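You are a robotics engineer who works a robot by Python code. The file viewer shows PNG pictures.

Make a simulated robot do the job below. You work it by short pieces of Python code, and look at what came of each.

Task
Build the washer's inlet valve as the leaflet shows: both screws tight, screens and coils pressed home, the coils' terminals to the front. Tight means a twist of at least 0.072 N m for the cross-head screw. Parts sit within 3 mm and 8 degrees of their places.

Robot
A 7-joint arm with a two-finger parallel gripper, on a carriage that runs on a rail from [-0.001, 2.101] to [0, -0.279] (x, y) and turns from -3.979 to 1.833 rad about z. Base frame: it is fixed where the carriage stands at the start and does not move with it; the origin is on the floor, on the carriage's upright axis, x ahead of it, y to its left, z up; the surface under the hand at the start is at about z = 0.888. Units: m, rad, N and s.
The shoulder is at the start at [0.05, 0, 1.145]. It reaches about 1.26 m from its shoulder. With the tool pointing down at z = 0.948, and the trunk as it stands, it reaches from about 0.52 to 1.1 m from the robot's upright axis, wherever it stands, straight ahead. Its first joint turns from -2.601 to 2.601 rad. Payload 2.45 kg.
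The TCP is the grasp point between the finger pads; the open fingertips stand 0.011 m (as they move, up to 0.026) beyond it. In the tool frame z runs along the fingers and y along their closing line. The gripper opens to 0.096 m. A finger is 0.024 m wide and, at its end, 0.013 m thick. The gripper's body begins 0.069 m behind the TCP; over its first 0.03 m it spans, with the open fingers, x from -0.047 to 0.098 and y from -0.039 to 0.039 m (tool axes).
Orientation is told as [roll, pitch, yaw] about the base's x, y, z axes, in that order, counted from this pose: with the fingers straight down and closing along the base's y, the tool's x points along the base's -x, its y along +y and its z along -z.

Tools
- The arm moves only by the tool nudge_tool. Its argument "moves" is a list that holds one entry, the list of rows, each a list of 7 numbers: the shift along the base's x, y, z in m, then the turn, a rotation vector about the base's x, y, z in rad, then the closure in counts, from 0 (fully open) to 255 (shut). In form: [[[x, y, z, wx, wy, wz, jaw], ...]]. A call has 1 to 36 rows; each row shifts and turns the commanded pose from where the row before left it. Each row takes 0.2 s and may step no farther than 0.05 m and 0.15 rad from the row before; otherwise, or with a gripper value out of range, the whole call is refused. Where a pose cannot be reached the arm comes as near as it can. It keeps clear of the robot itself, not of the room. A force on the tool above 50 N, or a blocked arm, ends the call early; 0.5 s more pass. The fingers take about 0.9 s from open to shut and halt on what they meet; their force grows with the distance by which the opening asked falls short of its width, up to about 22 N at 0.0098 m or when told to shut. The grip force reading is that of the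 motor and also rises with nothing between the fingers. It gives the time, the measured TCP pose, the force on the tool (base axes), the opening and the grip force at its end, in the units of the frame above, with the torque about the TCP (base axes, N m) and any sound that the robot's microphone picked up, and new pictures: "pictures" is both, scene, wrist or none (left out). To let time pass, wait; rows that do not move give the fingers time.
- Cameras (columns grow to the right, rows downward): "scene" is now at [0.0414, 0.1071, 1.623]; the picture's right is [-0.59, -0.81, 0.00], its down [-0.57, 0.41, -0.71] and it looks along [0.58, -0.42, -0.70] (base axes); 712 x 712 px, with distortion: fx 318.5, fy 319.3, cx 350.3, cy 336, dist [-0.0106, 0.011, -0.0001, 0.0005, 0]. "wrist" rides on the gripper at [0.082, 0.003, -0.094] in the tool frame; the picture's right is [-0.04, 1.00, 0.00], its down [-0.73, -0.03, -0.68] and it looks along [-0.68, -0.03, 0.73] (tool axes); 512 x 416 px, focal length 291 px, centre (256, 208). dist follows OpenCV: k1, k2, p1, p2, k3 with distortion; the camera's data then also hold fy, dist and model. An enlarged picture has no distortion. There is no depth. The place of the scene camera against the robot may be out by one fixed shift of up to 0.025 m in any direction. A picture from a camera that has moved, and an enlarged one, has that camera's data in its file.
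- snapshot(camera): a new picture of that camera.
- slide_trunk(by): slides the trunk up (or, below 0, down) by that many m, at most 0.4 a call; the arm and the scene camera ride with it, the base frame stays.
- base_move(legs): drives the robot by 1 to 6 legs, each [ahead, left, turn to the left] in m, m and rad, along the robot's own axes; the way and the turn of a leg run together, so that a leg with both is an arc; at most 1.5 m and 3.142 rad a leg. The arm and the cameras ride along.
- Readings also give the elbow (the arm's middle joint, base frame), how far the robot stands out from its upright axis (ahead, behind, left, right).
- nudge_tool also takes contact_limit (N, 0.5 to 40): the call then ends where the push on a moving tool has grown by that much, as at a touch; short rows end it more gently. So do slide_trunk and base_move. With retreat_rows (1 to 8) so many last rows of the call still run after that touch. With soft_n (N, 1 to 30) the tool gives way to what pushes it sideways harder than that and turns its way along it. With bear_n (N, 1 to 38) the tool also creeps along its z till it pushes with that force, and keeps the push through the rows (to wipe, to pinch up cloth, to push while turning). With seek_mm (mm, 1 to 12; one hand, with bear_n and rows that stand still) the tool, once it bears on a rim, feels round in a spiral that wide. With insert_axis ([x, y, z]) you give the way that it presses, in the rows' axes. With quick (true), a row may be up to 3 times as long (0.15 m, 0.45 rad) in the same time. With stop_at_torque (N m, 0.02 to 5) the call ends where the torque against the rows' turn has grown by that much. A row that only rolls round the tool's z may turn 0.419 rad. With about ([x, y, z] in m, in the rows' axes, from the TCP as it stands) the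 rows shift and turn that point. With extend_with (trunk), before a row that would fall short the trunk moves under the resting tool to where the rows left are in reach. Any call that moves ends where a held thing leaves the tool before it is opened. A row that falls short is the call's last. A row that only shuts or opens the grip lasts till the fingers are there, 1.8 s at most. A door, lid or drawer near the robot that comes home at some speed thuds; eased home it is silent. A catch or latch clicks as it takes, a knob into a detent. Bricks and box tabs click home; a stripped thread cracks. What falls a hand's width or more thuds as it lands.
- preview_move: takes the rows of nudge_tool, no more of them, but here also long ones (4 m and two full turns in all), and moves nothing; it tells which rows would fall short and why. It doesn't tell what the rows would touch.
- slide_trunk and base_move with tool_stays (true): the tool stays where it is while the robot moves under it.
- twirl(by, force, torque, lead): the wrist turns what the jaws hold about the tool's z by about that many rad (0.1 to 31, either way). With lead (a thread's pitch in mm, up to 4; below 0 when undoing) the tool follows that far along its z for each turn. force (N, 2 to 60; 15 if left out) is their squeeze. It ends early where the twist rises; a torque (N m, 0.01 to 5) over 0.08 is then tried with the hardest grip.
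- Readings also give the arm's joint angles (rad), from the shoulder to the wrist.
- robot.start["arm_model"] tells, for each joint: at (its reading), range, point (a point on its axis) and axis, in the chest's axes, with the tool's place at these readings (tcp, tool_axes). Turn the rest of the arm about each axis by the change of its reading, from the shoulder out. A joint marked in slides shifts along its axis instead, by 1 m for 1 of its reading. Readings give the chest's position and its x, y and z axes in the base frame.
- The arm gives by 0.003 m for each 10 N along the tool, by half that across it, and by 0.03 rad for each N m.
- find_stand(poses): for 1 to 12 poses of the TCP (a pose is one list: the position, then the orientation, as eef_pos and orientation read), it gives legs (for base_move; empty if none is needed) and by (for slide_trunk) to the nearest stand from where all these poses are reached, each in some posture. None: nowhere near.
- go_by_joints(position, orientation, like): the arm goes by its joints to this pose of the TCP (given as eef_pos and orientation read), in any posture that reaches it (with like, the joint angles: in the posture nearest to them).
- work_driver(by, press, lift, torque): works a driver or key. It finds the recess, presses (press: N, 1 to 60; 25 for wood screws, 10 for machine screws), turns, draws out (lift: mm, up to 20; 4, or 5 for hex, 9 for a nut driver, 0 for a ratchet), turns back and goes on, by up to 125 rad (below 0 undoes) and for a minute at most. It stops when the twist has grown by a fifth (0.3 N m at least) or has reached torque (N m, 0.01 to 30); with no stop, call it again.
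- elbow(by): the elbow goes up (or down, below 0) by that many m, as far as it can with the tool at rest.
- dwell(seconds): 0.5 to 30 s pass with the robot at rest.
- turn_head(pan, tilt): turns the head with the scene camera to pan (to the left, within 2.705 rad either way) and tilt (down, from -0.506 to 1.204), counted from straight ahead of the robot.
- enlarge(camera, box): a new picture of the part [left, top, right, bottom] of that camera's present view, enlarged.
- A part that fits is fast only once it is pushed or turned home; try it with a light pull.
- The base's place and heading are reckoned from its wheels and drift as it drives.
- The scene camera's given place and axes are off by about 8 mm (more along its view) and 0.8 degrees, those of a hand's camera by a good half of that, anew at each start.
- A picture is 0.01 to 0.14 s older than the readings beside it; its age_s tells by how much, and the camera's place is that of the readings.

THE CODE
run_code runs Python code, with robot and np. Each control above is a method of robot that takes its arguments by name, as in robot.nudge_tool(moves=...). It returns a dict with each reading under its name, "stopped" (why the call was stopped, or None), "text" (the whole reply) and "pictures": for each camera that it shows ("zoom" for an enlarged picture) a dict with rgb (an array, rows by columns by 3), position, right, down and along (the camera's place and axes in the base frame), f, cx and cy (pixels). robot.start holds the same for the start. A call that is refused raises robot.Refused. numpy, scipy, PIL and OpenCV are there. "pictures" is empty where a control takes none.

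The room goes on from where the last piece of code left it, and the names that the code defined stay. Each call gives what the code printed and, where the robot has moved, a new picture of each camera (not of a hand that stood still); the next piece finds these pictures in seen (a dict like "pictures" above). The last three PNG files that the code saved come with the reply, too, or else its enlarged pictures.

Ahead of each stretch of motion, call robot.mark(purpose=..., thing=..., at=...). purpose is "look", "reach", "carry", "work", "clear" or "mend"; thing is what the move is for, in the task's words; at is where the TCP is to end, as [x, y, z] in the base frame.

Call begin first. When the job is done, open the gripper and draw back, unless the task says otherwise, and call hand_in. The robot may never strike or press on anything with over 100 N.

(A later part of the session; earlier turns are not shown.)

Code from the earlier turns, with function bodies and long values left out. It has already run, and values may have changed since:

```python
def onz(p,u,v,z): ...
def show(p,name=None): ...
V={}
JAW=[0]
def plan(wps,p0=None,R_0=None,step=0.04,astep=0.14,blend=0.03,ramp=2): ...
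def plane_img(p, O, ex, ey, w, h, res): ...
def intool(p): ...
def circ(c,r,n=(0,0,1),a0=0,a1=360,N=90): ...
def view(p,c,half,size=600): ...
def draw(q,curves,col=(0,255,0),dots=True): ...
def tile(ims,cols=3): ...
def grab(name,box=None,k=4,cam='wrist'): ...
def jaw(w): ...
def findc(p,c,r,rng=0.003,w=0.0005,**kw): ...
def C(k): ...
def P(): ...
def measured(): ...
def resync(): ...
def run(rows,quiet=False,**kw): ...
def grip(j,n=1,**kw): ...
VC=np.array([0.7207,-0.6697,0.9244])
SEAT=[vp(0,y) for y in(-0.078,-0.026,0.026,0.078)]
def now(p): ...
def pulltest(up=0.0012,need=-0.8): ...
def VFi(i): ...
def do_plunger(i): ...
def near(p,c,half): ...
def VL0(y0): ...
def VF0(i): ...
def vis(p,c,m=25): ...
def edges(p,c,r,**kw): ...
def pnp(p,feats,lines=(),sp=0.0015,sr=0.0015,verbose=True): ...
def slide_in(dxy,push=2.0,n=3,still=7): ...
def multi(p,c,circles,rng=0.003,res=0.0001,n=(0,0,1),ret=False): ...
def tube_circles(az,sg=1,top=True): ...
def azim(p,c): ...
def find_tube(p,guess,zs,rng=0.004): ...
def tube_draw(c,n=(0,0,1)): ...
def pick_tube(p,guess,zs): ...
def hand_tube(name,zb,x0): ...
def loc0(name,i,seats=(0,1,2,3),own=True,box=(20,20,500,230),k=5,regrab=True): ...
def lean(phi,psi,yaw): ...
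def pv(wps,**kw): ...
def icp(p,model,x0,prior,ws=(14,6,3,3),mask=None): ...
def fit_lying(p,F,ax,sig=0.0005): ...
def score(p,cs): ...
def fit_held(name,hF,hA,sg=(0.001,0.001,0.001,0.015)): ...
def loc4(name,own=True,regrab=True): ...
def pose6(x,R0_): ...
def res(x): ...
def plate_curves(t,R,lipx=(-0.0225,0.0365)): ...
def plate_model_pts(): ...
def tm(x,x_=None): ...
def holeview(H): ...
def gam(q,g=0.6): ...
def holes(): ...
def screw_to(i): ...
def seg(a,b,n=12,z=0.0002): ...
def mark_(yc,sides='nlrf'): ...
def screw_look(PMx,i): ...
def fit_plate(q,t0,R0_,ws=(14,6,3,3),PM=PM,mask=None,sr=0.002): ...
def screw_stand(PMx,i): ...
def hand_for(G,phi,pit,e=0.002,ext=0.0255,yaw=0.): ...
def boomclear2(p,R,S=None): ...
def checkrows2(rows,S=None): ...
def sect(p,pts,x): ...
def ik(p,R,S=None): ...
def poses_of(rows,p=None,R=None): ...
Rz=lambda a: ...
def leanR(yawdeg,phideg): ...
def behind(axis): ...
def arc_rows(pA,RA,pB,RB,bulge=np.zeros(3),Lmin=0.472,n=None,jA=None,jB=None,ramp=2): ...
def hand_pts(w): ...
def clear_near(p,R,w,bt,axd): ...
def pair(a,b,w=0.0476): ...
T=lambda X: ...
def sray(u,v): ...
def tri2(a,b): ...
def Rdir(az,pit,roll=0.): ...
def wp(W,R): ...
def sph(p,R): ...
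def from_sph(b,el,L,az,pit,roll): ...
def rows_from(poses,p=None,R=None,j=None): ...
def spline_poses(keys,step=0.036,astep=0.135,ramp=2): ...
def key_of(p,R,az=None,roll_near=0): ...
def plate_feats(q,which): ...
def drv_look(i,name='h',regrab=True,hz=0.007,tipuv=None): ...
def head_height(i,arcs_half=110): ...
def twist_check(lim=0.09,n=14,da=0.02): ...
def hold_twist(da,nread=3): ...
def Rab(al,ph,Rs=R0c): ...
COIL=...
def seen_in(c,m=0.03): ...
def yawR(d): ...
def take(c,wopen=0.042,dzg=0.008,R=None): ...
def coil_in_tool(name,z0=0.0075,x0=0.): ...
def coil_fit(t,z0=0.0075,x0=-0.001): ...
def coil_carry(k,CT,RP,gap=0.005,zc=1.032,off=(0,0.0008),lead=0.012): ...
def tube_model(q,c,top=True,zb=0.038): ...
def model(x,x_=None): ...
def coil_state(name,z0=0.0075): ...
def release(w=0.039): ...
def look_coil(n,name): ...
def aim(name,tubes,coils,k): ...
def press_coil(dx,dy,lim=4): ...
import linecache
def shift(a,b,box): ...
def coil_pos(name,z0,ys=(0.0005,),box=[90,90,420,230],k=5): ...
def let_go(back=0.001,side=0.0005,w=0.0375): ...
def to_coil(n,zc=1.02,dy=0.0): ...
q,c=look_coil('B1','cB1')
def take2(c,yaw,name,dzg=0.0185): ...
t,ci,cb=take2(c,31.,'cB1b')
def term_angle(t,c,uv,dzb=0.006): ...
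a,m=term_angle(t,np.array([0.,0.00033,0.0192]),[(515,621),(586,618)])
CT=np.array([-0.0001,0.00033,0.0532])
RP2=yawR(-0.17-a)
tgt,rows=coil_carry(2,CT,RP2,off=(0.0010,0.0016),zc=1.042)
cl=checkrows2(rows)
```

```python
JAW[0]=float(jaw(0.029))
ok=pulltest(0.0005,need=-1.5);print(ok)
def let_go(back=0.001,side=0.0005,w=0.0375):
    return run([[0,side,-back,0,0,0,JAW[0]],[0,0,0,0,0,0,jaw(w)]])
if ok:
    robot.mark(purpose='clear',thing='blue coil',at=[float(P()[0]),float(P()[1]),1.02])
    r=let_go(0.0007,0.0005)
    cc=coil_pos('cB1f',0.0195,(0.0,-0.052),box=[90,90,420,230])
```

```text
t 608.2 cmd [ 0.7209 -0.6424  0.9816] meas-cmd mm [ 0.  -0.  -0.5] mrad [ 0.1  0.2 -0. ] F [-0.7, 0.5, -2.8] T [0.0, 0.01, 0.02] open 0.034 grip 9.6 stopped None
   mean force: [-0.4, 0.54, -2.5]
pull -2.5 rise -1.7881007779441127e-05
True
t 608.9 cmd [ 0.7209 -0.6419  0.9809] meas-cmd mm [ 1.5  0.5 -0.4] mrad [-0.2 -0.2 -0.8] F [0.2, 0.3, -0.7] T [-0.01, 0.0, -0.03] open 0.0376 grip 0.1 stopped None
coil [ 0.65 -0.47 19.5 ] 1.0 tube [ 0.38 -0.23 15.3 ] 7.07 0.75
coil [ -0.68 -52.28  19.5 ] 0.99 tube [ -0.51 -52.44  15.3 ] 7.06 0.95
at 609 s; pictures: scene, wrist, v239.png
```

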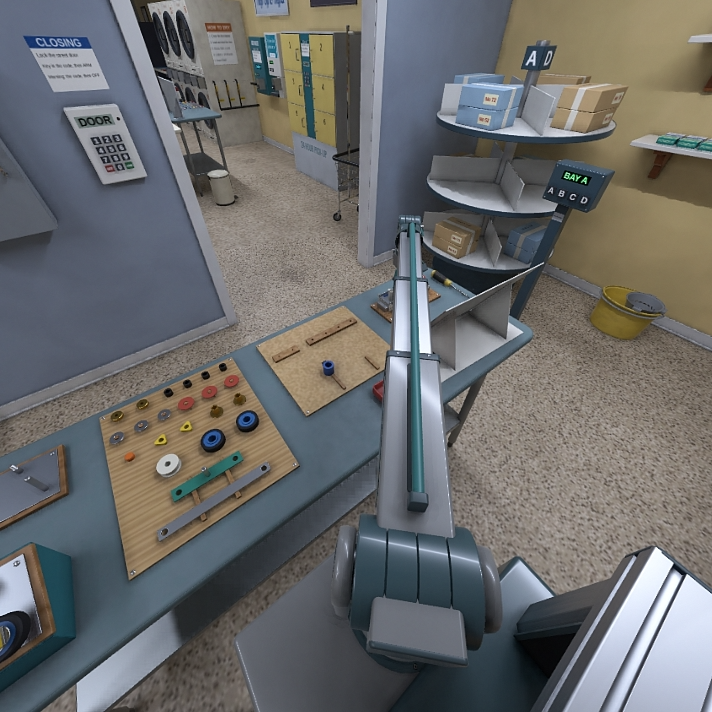

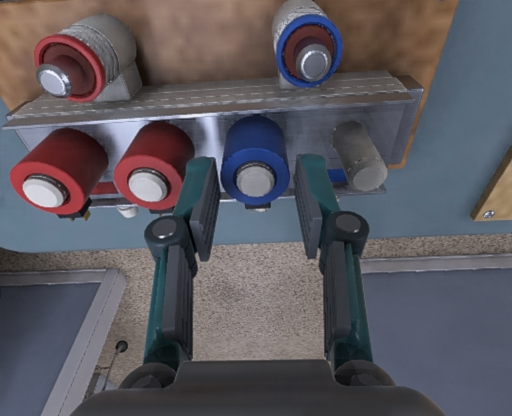

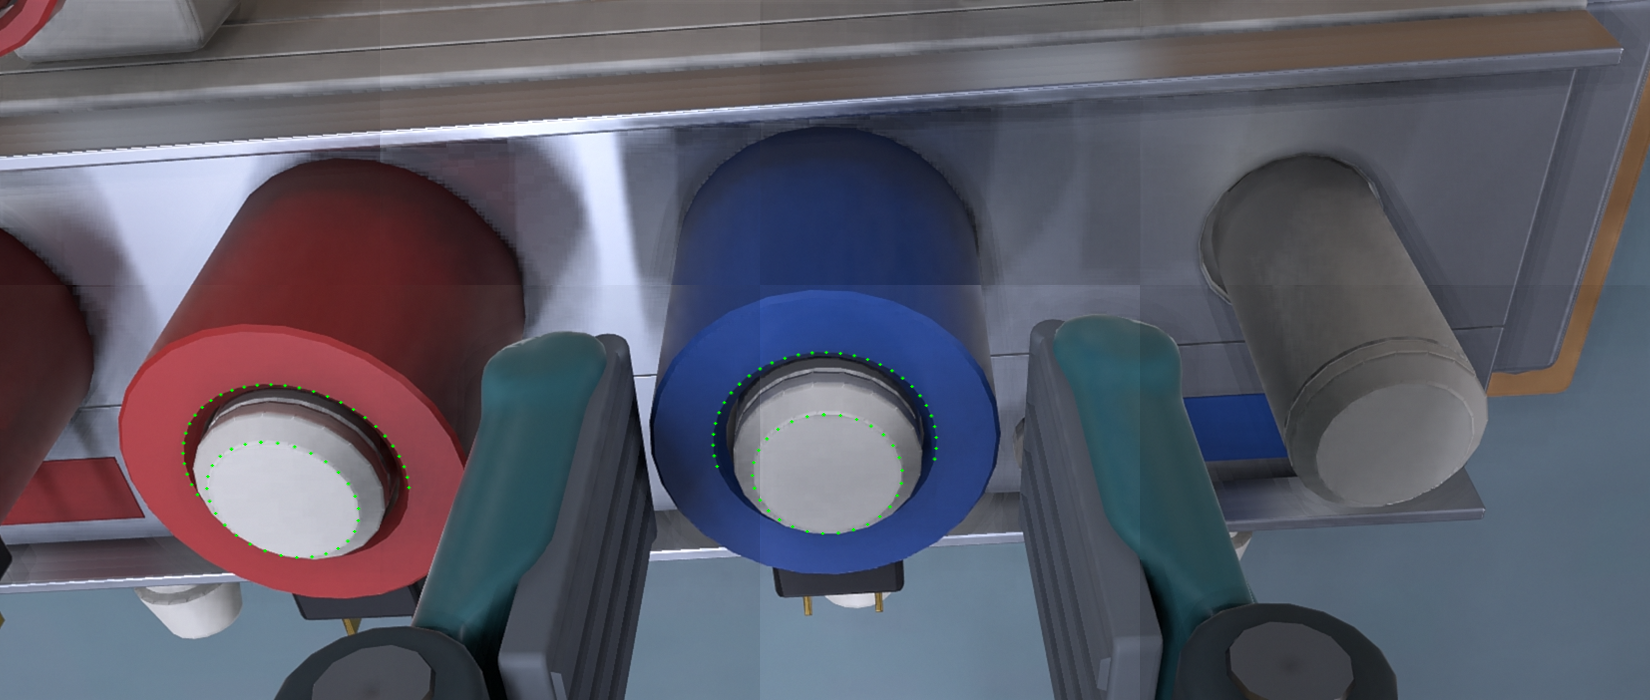

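```python
assert 'pop' not in r['text']
resync();COIL['B2']=np.array([0.592,-0.222,0.9228])
rows=to_coil('B2',dy=0.0);cl=checkrows2(rows);print(cl,len(rows));assert cl[0]>0.005
for p,R in poses_of(rows)[:4]: print(p.round(4))
robot.mark(purpose='reach',thing='blue coil',at=[float(x) for x in COIL['B2']+[0,0,0.0185]])
r=run(rows)
q,c=look_coil('B2','cB2')
```

```text
(np.float64(0.0622), np.float64(0.9283), np.float64(0.5855)) 16
[ 0.7224 -0.6414  0.9855]
[ 0.7224 -0.6414  0.9965]
[ 0.7221 -0.6404  1.015 ]
[ 0.7119 -0.6077  1.0196]
t 612.9 cmd [ 0.592  -0.222   0.9678] meas-cmd mm [-0.7  0.4  0.8] mrad [-0.1  5.2  3.2] F [0.1, 0.4, 0.4] T [0.01, 0.05, -0.03] open 0.0519 grip 0.0 stopped None
[ 0.5918 -0.2216  0.9228] 0.010697227077927992 1.0 [ 0.5914 -0.2216  0.9228] 0.016776909500971788 1.0 [ 0.5913 -0.2216  0.9686]
at 613 s; pictures: scene, wrist, v240.png
```

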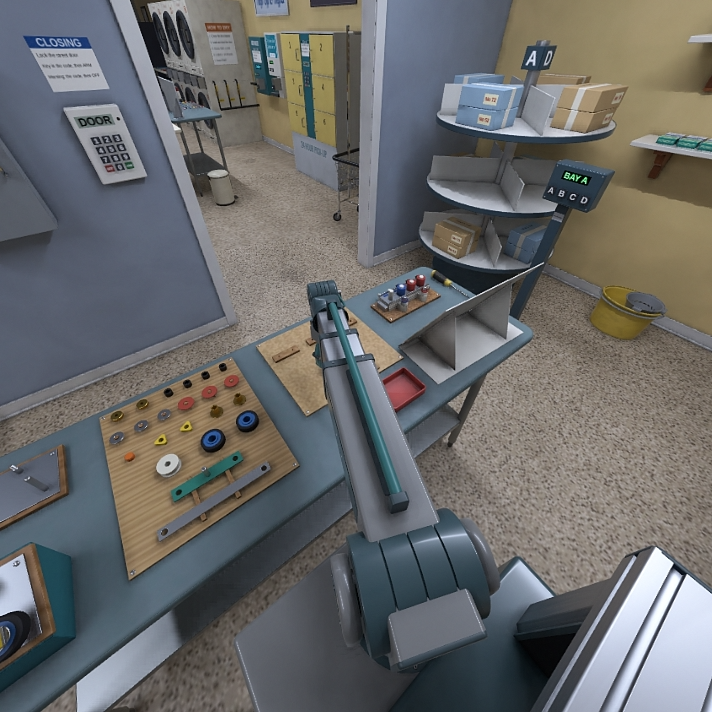

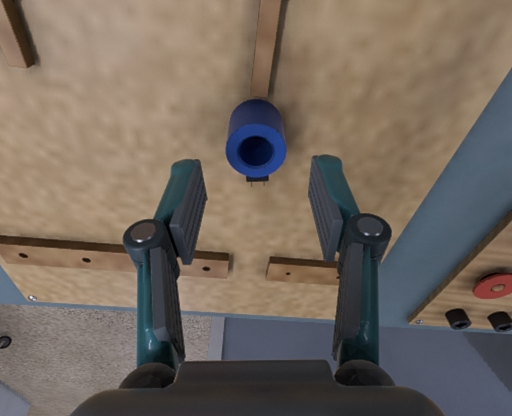

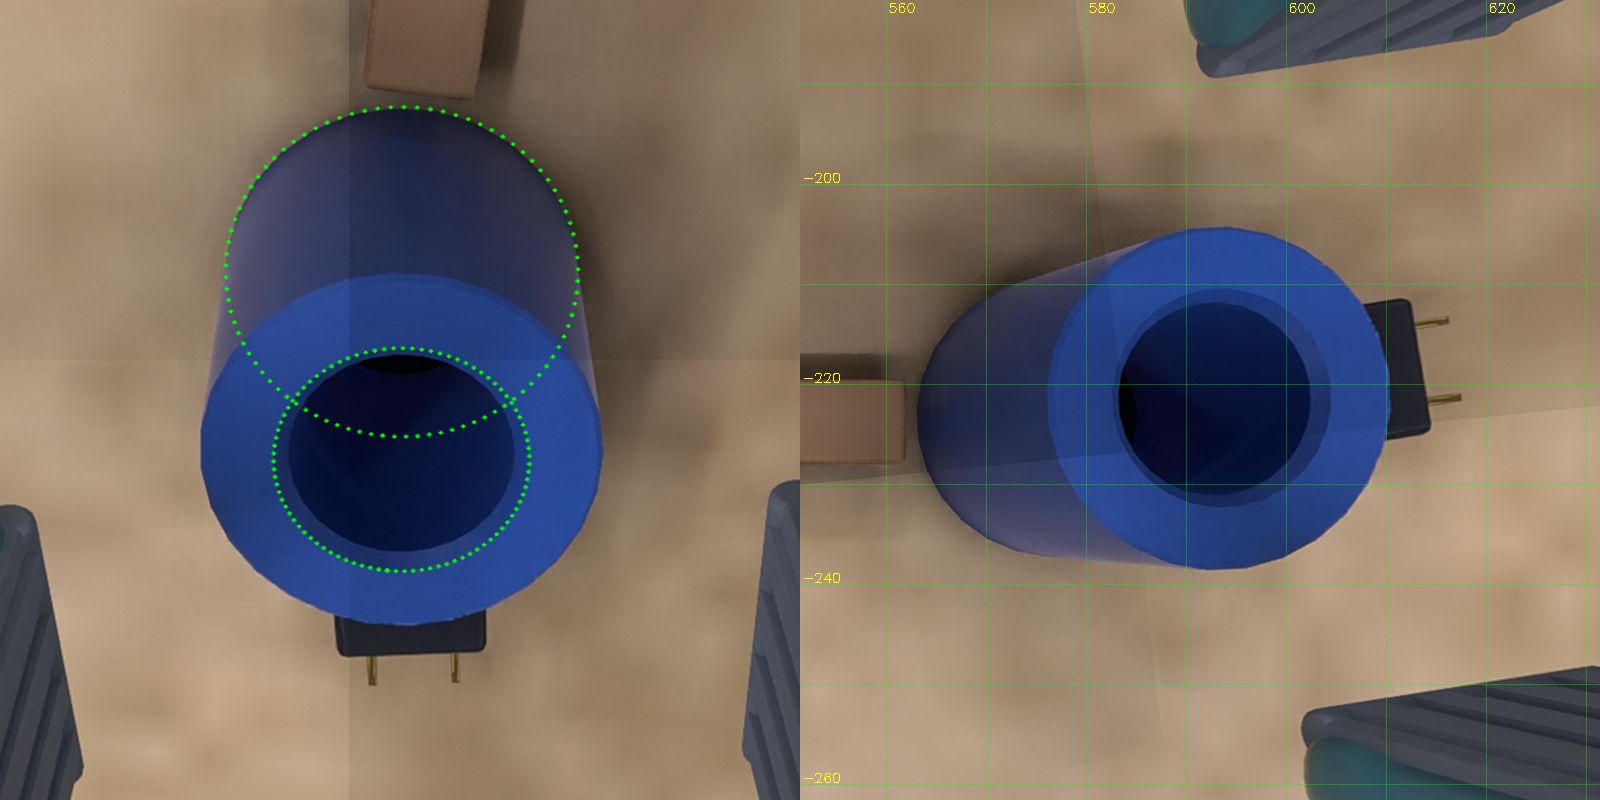

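```python
t,ci,cb=take2(c,9.,'cB2b')
```

```text
t 614.2 cmd [ 0.5926 -0.2224  0.9405] meas-cmd mm [-0.1  0.3  1.2] mrad [-0.3  5.5  3. ] F [-0.2, 0.0, 0.0] T [-0.03, -0.02, 0.0] open 0.0426 grip 0.1 stopped None
target [ 0.5918 -0.222   0.9413] err mm [ 0.62 -0.06  0.49]
in tool [-0.51  0.11 18.99] 0.65
t 614.9 cmd [ 0.5926 -0.2224  0.9405] meas-cmd mm [-0.1  0.3  1.4] mrad [0.8 5.6 3. ] F [0.6, -0.6, 0.1] T [-0.01, -0.03, 0.0] open 0.0338 grip 22.1 stopped None
   mean force: [0.47, -0.19, 0.43]
inner [-0.6   0.08 19.09] 10.56 0.68 far [-0.35  0.25 19.59] 0.95 bottom [-0.49  0.17 52.59] 1.0
at 615 s; pictures: scene, wrist, v241.png
```

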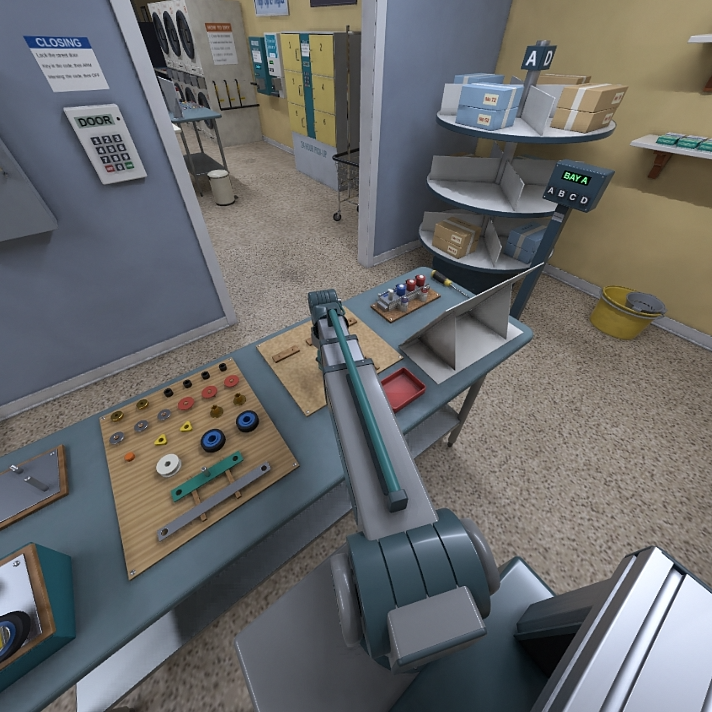

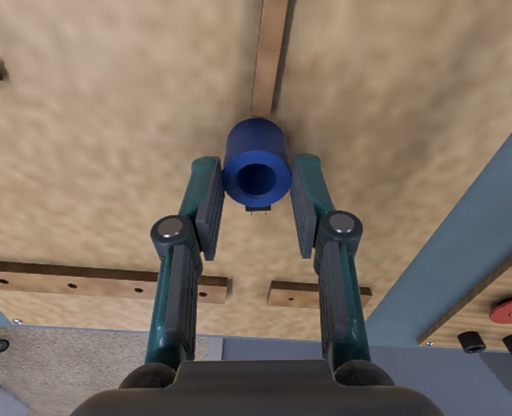

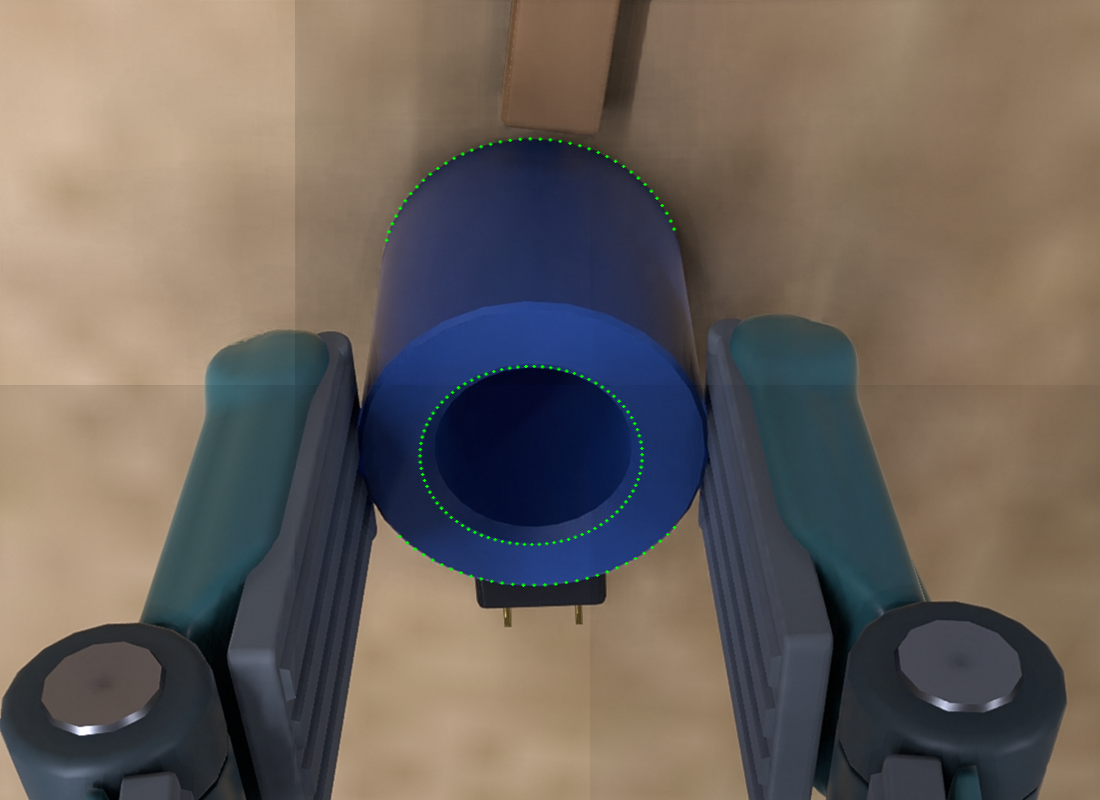

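```python
a,m=term_angle(t,np.array([-0.0004,0.00025,0.0191]),[(507,625),(579,622)]);print(a,m);assert abs(a)<4
CT=np.array([-0.0004,0.00022,0.0531]);RP2=yawR(-0.17-a)
tgt,rows=coil_carry(3,CT,RP2,off=(0.0006,0.0014),zc=1.040);cl=checkrows2(rows);assert cl[0]>0.005
for p,R in poses_of(rows): print((p+R@CT).round(3),end=' ')
robot.mark(purpose='carry',thing='blue coil',at=[float(tgt[0]),float(tgt[1]),0.9812])
r=run(rows)
d=aim('cB2d',[],[-1,-2],3)
```

```text
0.05774512986572141 [-27.8211   0.028    6.    ]
[ 0.593 -0.222  0.891] [ 0.593 -0.224  0.903] [ 0.594 -0.227  0.926] [ 0.597 -0.233  0.958] [ 0.603 -0.251  0.976] [ 0.614 -0.281  0.981] [ 0.625 -0.314  0.982] [ 0.637 -0.347  0.983] [ 0.648 -0.38   0.984] [ 0.659 -0.413  0.985] [ 0.671 -0.445  0.986] [ 0.682 -0.478  0.987] [ 0.694 -0.511  0.988] [ 0.705 -0.544  0.989] [ 0.717 -0.577  0.99 ] [ 0.722 -0.59   0.982] [ 0.722 -0.59   0.97 ] t 618.9 cmd [ 0.7211 -0.5905  1.0236] meas-cmd mm [-1.   1.6  1.8] mrad [-0.8  3.2  0.4] F [-0.3, -0.1, -0.4] T [-0.01, 0.01, 0.0] open 0.0338 grip 21.9 stopped None
-1 [ 0.7209 -0.6422  0.966 ] 7.36 0.78 -> target offset [ 0.52 -1.44 -6.25]
-2 [ 0.7207 -0.6943  0.966 ] 7.16 0.97 -> target offset [ 0.24 -1.58 -6.25]
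coil [ 0.7204 -0.5887  0.9722] fit [ 0.7203 -0.5893  0.9674  0.0041] 0.48 offset [-0.08 -0.57 -4.8 ]
at 619 s; pictures: scene, wrist, v242.png
```

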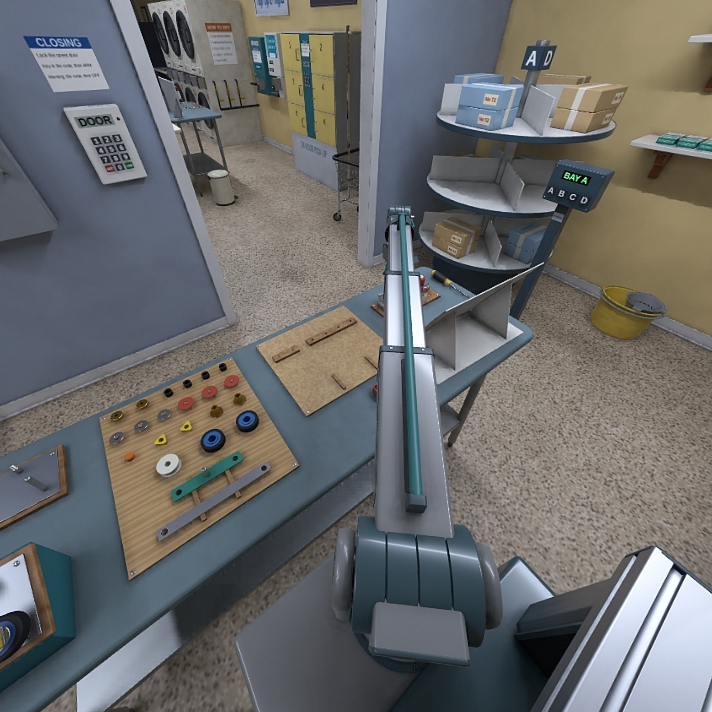

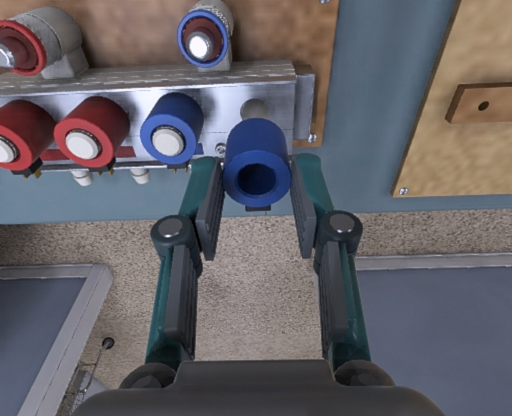

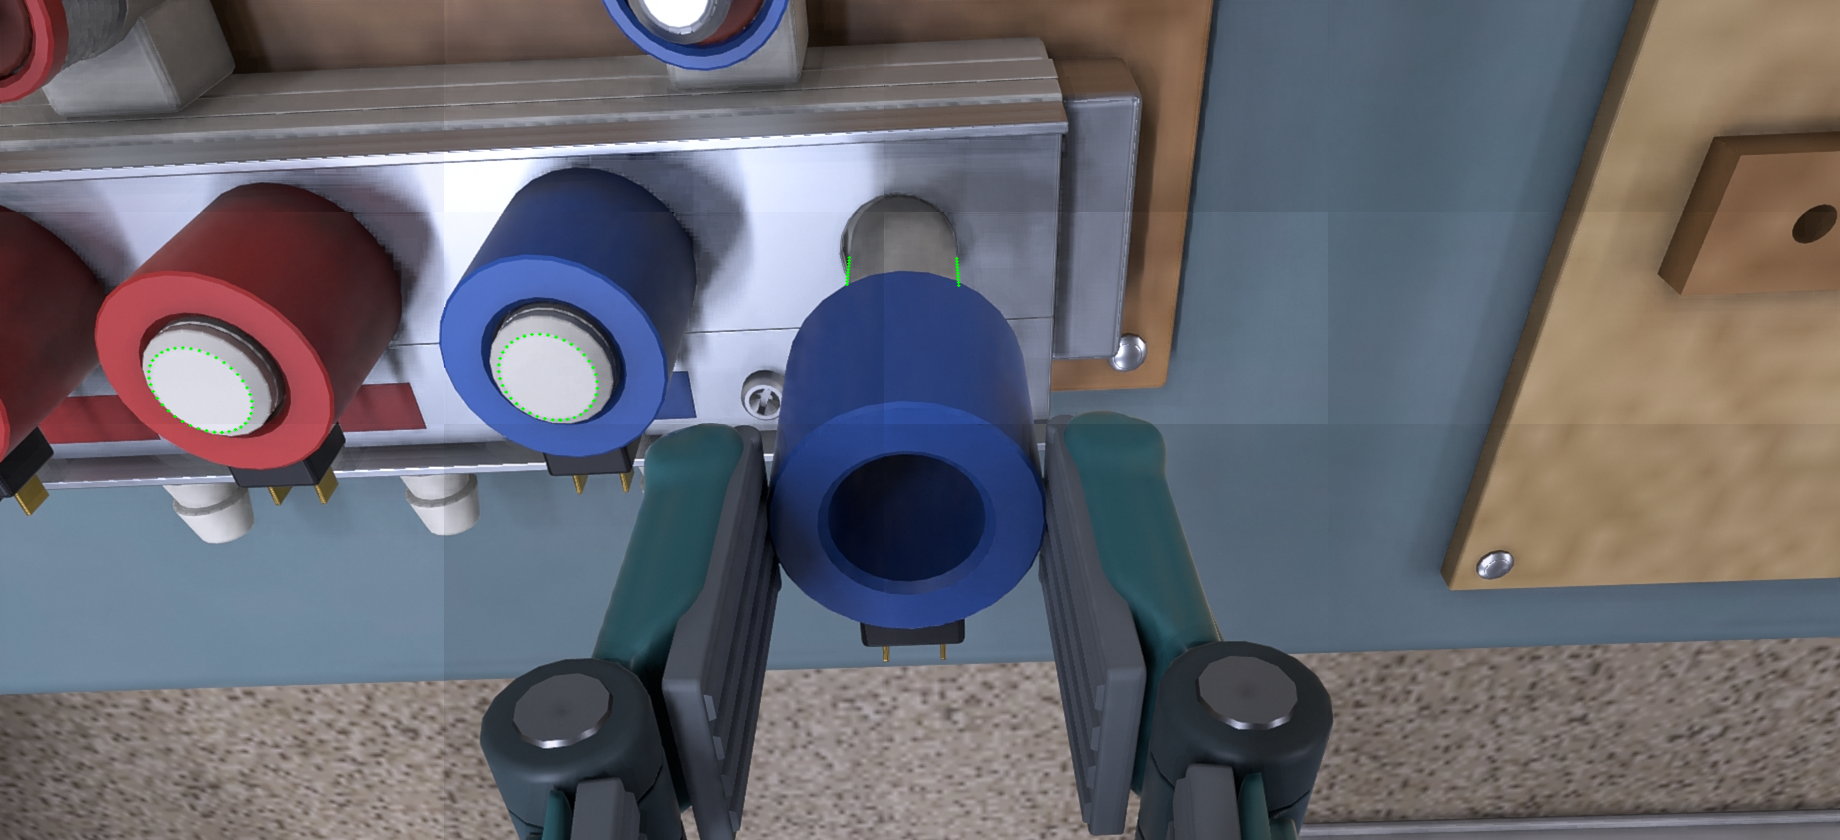

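```python
robot.mark(purpose='work',thing='blue coil',at=[0.7205,-0.5897,0.9812])
r=press_coil(0.0002,-0.0006)
cc=coil_pos('cB2e',0.0191,(0.0003,-0.0517),box=[90,90,420,230])
```

```text
t 623.0 cmd [ 0.7211 -0.5898  0.9811] meas-cmd mm [0. 0. 0.] mrad [0. 0. 0.] F [-0.1, 1.8, -2.0] T [0.02, -0.01, -0.02] open 0.0338 grip 22.2 stopped stopped in row 17: the force on the tool changed by as much as was asked; the commanded pose now lies on the row's line, as far along as the tool got
   heard: snap | stopped in row 17: the force on the tool changed by as much as was asked; the commanded pose now lies on the row's line, as far along as the tool got
coil bottom [ 0.7213 -0.5895  0.928 ]
coil [-0.4   0.32 19.1 ] 1.0 tube [-0.9   0.06 14.9 ] 7.14 0.74
coil [ -0.64 -51.87  19.1 ] 1.0 tube [ -0.8  -51.92  14.9 ] 7.13 0.89
at 623 s; pictures: scene, wrist, v243.png
```

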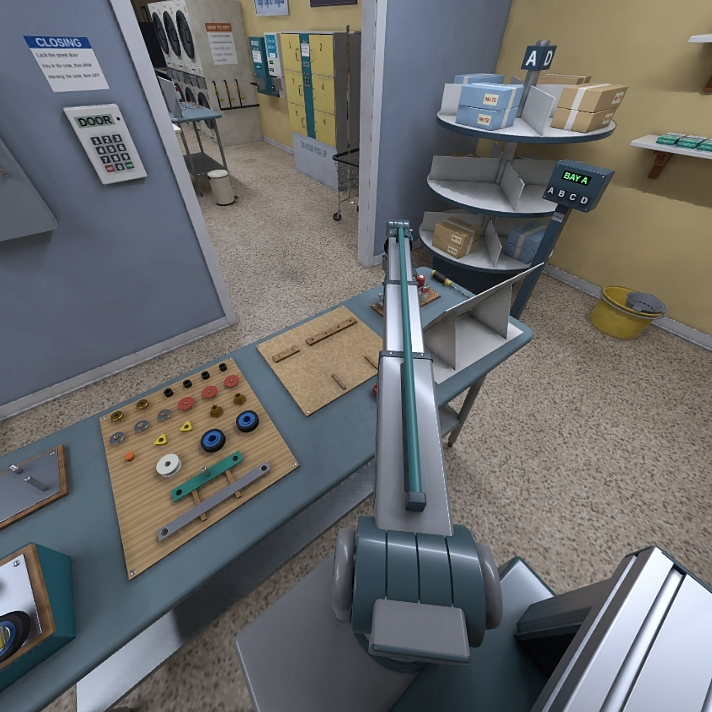

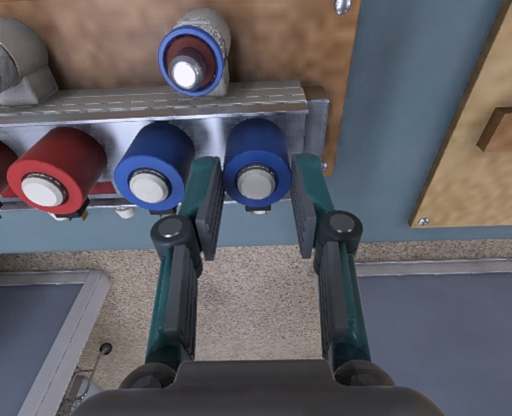

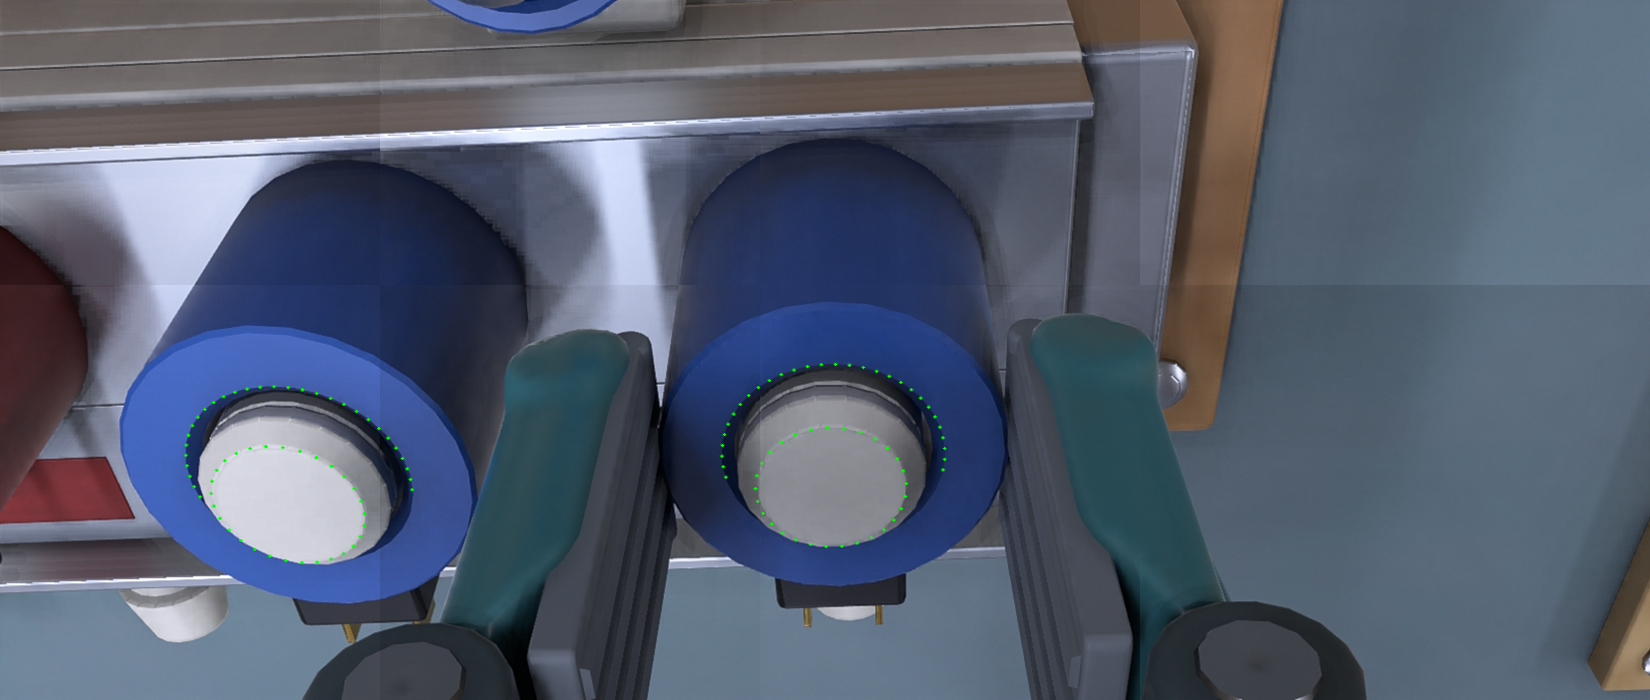

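```python
j=float(jaw(0.029));z0=measured()[0][2]
r=run([[0,0.0004,0.0003,0,0,0,j],[0,0.0004,0.0003,0,0,0,j]]+[[0,0,0,0,0,0,j]]*3);print('rise',measured()[0][2]-z0)
```

```text
t 624.1 cmd [ 0.7211 -0.589   0.9817] meas-cmd mm [ 0.  -0.8 -0.6] mrad [ 0.1  1.5 -0. ] F [-0.6, 0.5, -2.6] T [0.0, 0.06, -0.01] open 0.0338 grip 9.8 stopped None
   mean force: [-0.62, 0.75, -2.85]
rise 6.503581826522442e-06
at 624 s; pictures: scene, wrist
```

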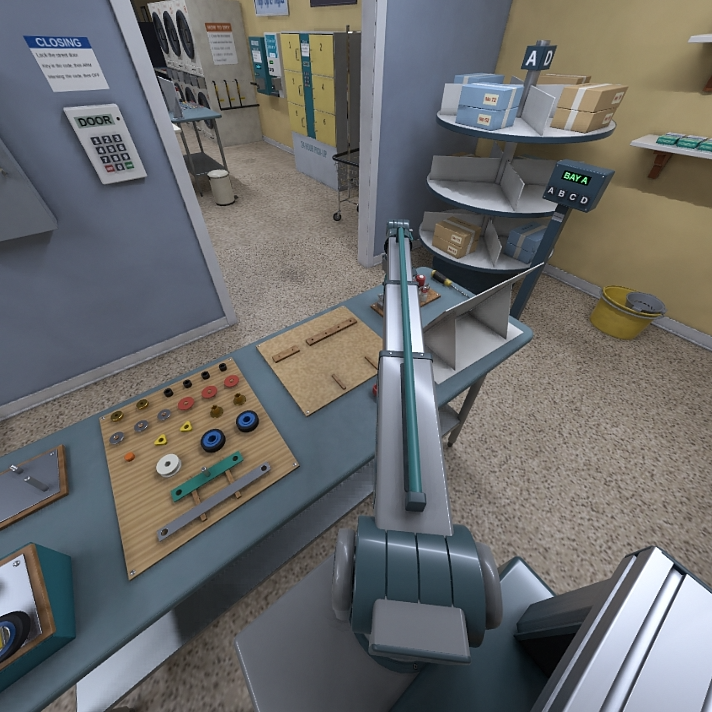

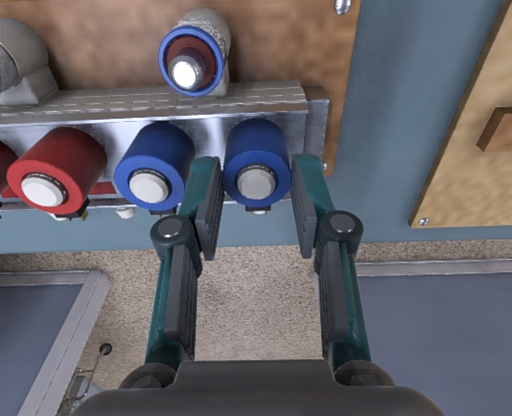

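```python
robot.mark(purpose='clear',thing='blue coil',at=[0.70,-0.52,1.10])
r=let_go(0.0008,0.0007)
cc=coil_pos('cB2f',0.0194,(0.0,-0.052),box=[90,90,420,230])
```

```text
t 625.1 cmd [ 0.7211 -0.5883  0.9809] meas-cmd mm [ 1.  -2.  -0.4] mrad [-1.   0.7  0.6] F [0.6, 0.3, -0.2] T [0.03, -0.02, 0.0] open 0.0374 grip 0.0 stopped None
coil [ 0.2 -0.5 19.4] 1.0 tube [-0.35 -0.79 15.2 ] 7.16 0.82
coil [ -0.05 -52.81  19.4 ] 1.0 tube [ -0.24 -52.86  15.2 ] 7.14 0.9
at 625 s; pictures: scene, wrist, v244.png
```

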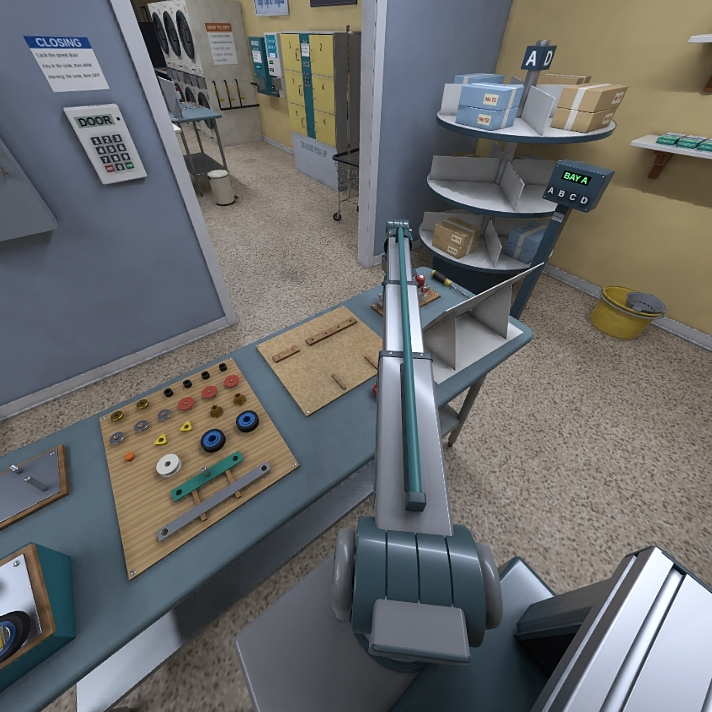

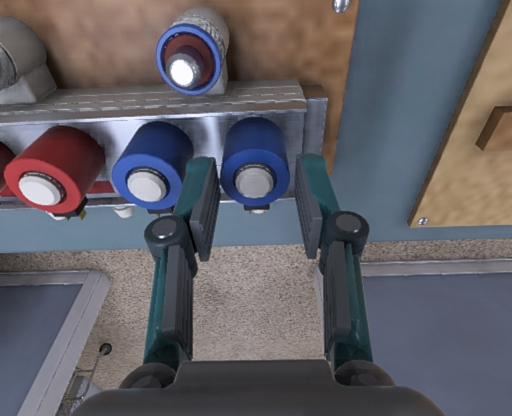

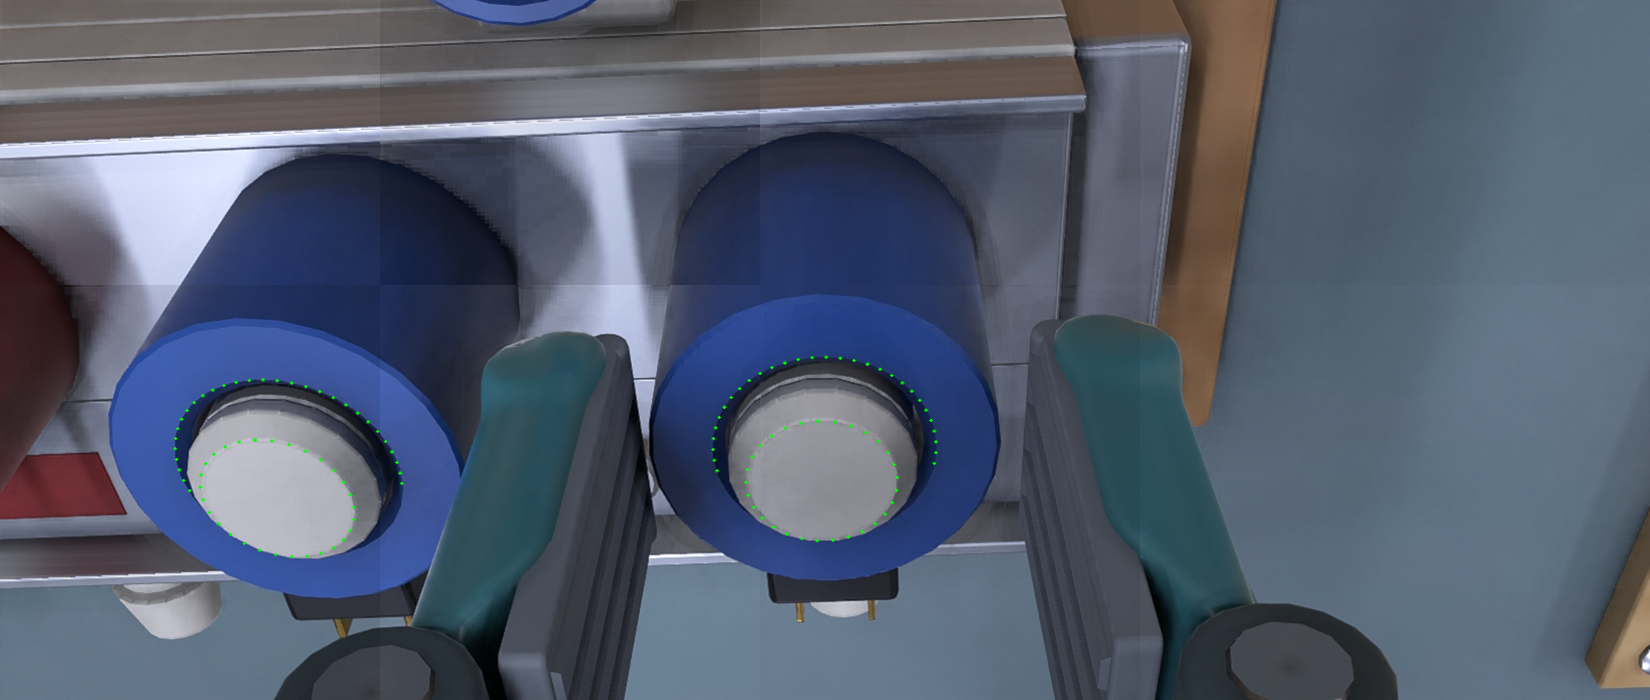

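```python
assert 'pop' not in r['text']
resync();p0=P()
pre=[[0,0,0.005,0,0,0,JAW[0]],[0,0,0.011,0,0,0,JAW[0]],[0,0,0.018,0,0,0,JAW[0]]];p1=p0+[0,0,0.034]
END=np.array([0.675,-0.575,1.125])
rows=pre+plan([(p1+[0,0,0.03],None,jaw(0.05)),(END,yawR(0),0)],p0=p1,blend=0.03,step=0.035,ramp=1)
cl=checkrows2(rows);print(cl,len(rows));assert cl[0]>0.005
robot.mark(purpose='clear',thing='blue coil',at=[float(x) for x in END])
r=run(rows)
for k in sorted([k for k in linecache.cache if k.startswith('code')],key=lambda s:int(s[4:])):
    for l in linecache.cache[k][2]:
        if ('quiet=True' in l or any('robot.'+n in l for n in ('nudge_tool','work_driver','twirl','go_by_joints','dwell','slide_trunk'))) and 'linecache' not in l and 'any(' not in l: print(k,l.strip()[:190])
q=now(grab('fin',[0,0,330,200],5));show(q)
```

```text
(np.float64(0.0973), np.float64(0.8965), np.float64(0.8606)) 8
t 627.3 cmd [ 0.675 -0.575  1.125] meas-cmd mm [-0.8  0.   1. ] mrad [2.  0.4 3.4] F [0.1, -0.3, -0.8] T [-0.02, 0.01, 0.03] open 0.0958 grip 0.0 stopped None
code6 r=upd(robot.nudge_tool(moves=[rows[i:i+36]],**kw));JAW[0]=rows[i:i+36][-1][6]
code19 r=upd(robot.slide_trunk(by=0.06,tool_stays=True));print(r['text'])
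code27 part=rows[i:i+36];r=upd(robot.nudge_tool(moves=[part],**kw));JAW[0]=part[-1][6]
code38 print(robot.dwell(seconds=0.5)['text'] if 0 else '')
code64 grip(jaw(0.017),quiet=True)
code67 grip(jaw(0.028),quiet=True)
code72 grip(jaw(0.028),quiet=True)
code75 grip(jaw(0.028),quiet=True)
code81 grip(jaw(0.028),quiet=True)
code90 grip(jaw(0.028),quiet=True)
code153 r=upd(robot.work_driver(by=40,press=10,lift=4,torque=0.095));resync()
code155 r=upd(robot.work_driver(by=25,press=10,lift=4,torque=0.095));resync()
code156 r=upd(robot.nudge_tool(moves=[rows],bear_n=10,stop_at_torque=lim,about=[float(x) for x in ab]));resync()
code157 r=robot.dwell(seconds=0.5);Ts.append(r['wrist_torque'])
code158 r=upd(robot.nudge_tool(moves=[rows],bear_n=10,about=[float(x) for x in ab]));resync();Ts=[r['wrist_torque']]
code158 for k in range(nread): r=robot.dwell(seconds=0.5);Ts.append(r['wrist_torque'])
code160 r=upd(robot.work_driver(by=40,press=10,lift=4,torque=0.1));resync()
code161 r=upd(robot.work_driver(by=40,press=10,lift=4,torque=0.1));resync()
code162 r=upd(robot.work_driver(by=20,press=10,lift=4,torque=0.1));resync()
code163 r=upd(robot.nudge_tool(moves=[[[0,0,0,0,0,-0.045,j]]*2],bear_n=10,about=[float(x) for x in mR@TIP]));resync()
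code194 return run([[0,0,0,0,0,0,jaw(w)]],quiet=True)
at 627 s; pictures: scene, wrist, v245.png
```

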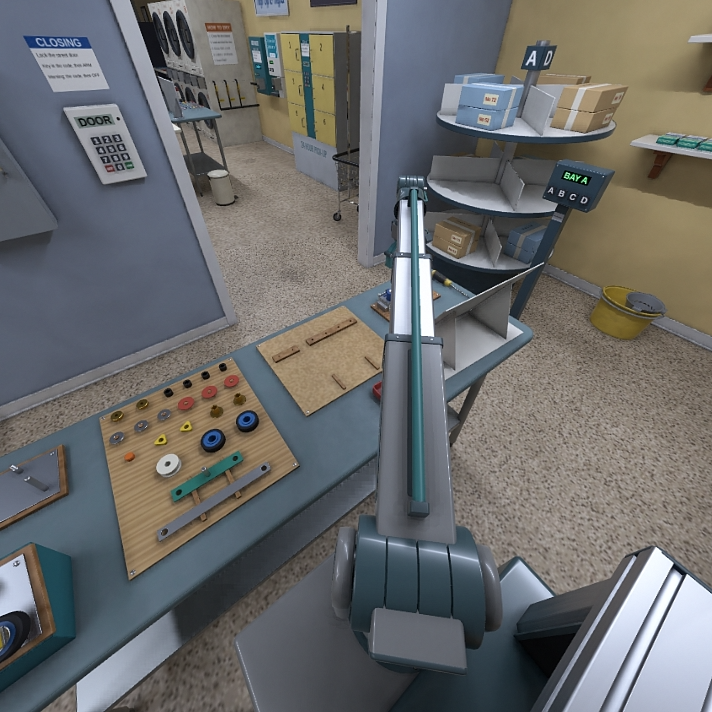

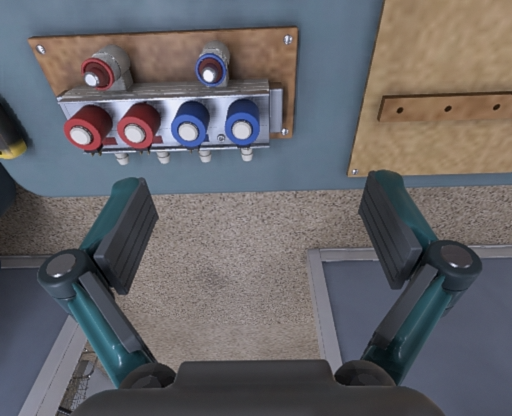

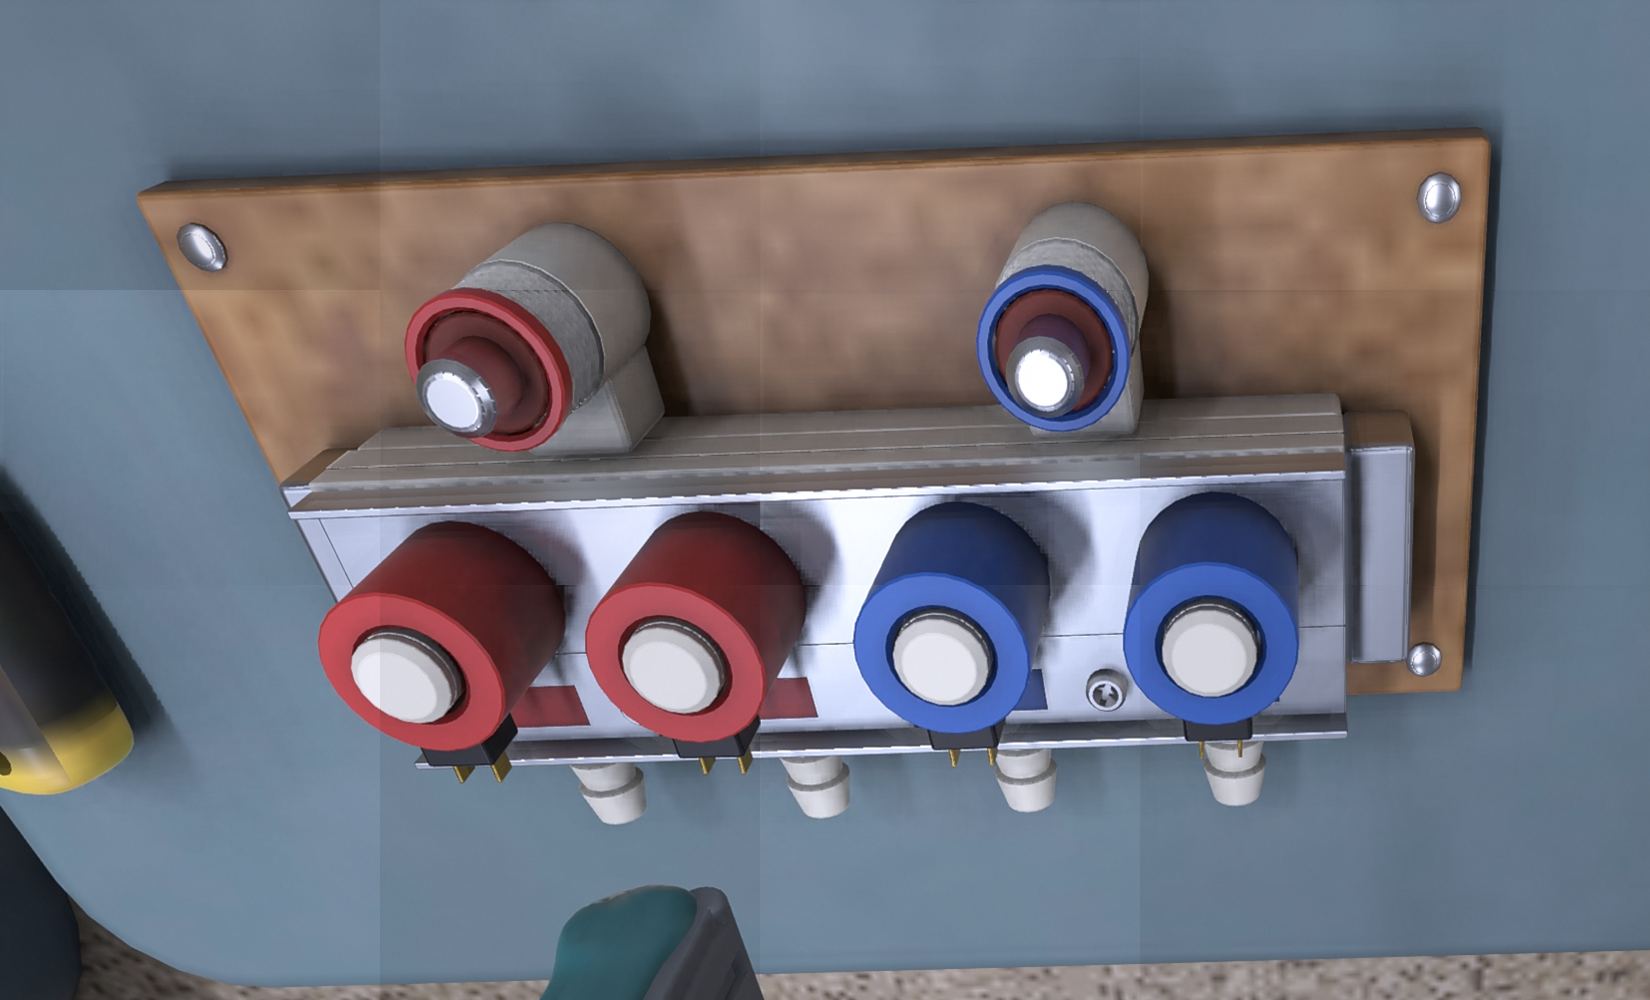

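```python
cs=[]
for k in range(4):
    c,r_,qq=findc(q,np.r_[SEAT[k][:2]+[0.001,0.001],0.9625],0.0169,rng=0.004,w=0.0008);cs.append(c);print('coil',k,((c-SEAT[k])*1e3).round(2),round(r_*1e3,2),round(qq,2))
blades=[[(463,779),(501,778)],[(706,772),(744,771)],[(954,765),(993,763)],[(1202,756),(1241,755)]]
for k in range(4):
    pts=np.array([onz(q,u,v,0.9625-0.006) for u,v in blades[k]]);m=pts.mean(0)-cs[k];print('terminal deg',round(np.degrees(np.arctan2(m[1],m[0])),1),(m*1e3).round(1))
for k in range(2):
    c0=np.array([0.6727,VC[1]+(-0.052,0.052)[k],0.9535]);print('screen',k,findc(q,c0,0.0062,rng=0.004,w=0.0007))
res=0.00015;im,_=plane_img(q,np.array([0.645,-0.79,0.9565]),[0,1,0],[1,0,0],1600,900,res);show(im)
a=grab('sfin',[400,240,500,330],10,cam='scene');sa=C('sfin');s0=C('s0')
c=np.array([0.70,-0.88,0.89]);show(tile([view(s0,c,0.15,800),view(sa,c,0.15,800)],2))
```

```text
coil 0 [-0.39  2.51 38.1 ] 16.84 0.97
coil 1 [-0.47  2.21 38.1 ] 16.83 0.98
coil 2 [-0.54  1.96 38.1 ] 16.81 0.96
coil 3 [-0.56  1.74 38.1 ] 16.85 0.97
terminal deg -0.2 [27.3 -0.1 -6. ]
terminal deg -0.7 [27.5 -0.4 -6. ]
terminal deg 0.3 [27.8  0.1 -6. ]
terminal deg 0.2 [27.7  0.1 -6. ]
screen 0 (array([ 0.6715, -0.7202,  0.9535]), np.float64(0.005969255530854933), 0.8583333333333333)
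screen 1 (array([ 0.6743, -0.6152,  0.9535]), np.float64(0.006178784638199769), 0.775)
at 627 s; pictures: v246.png, v247.png
```

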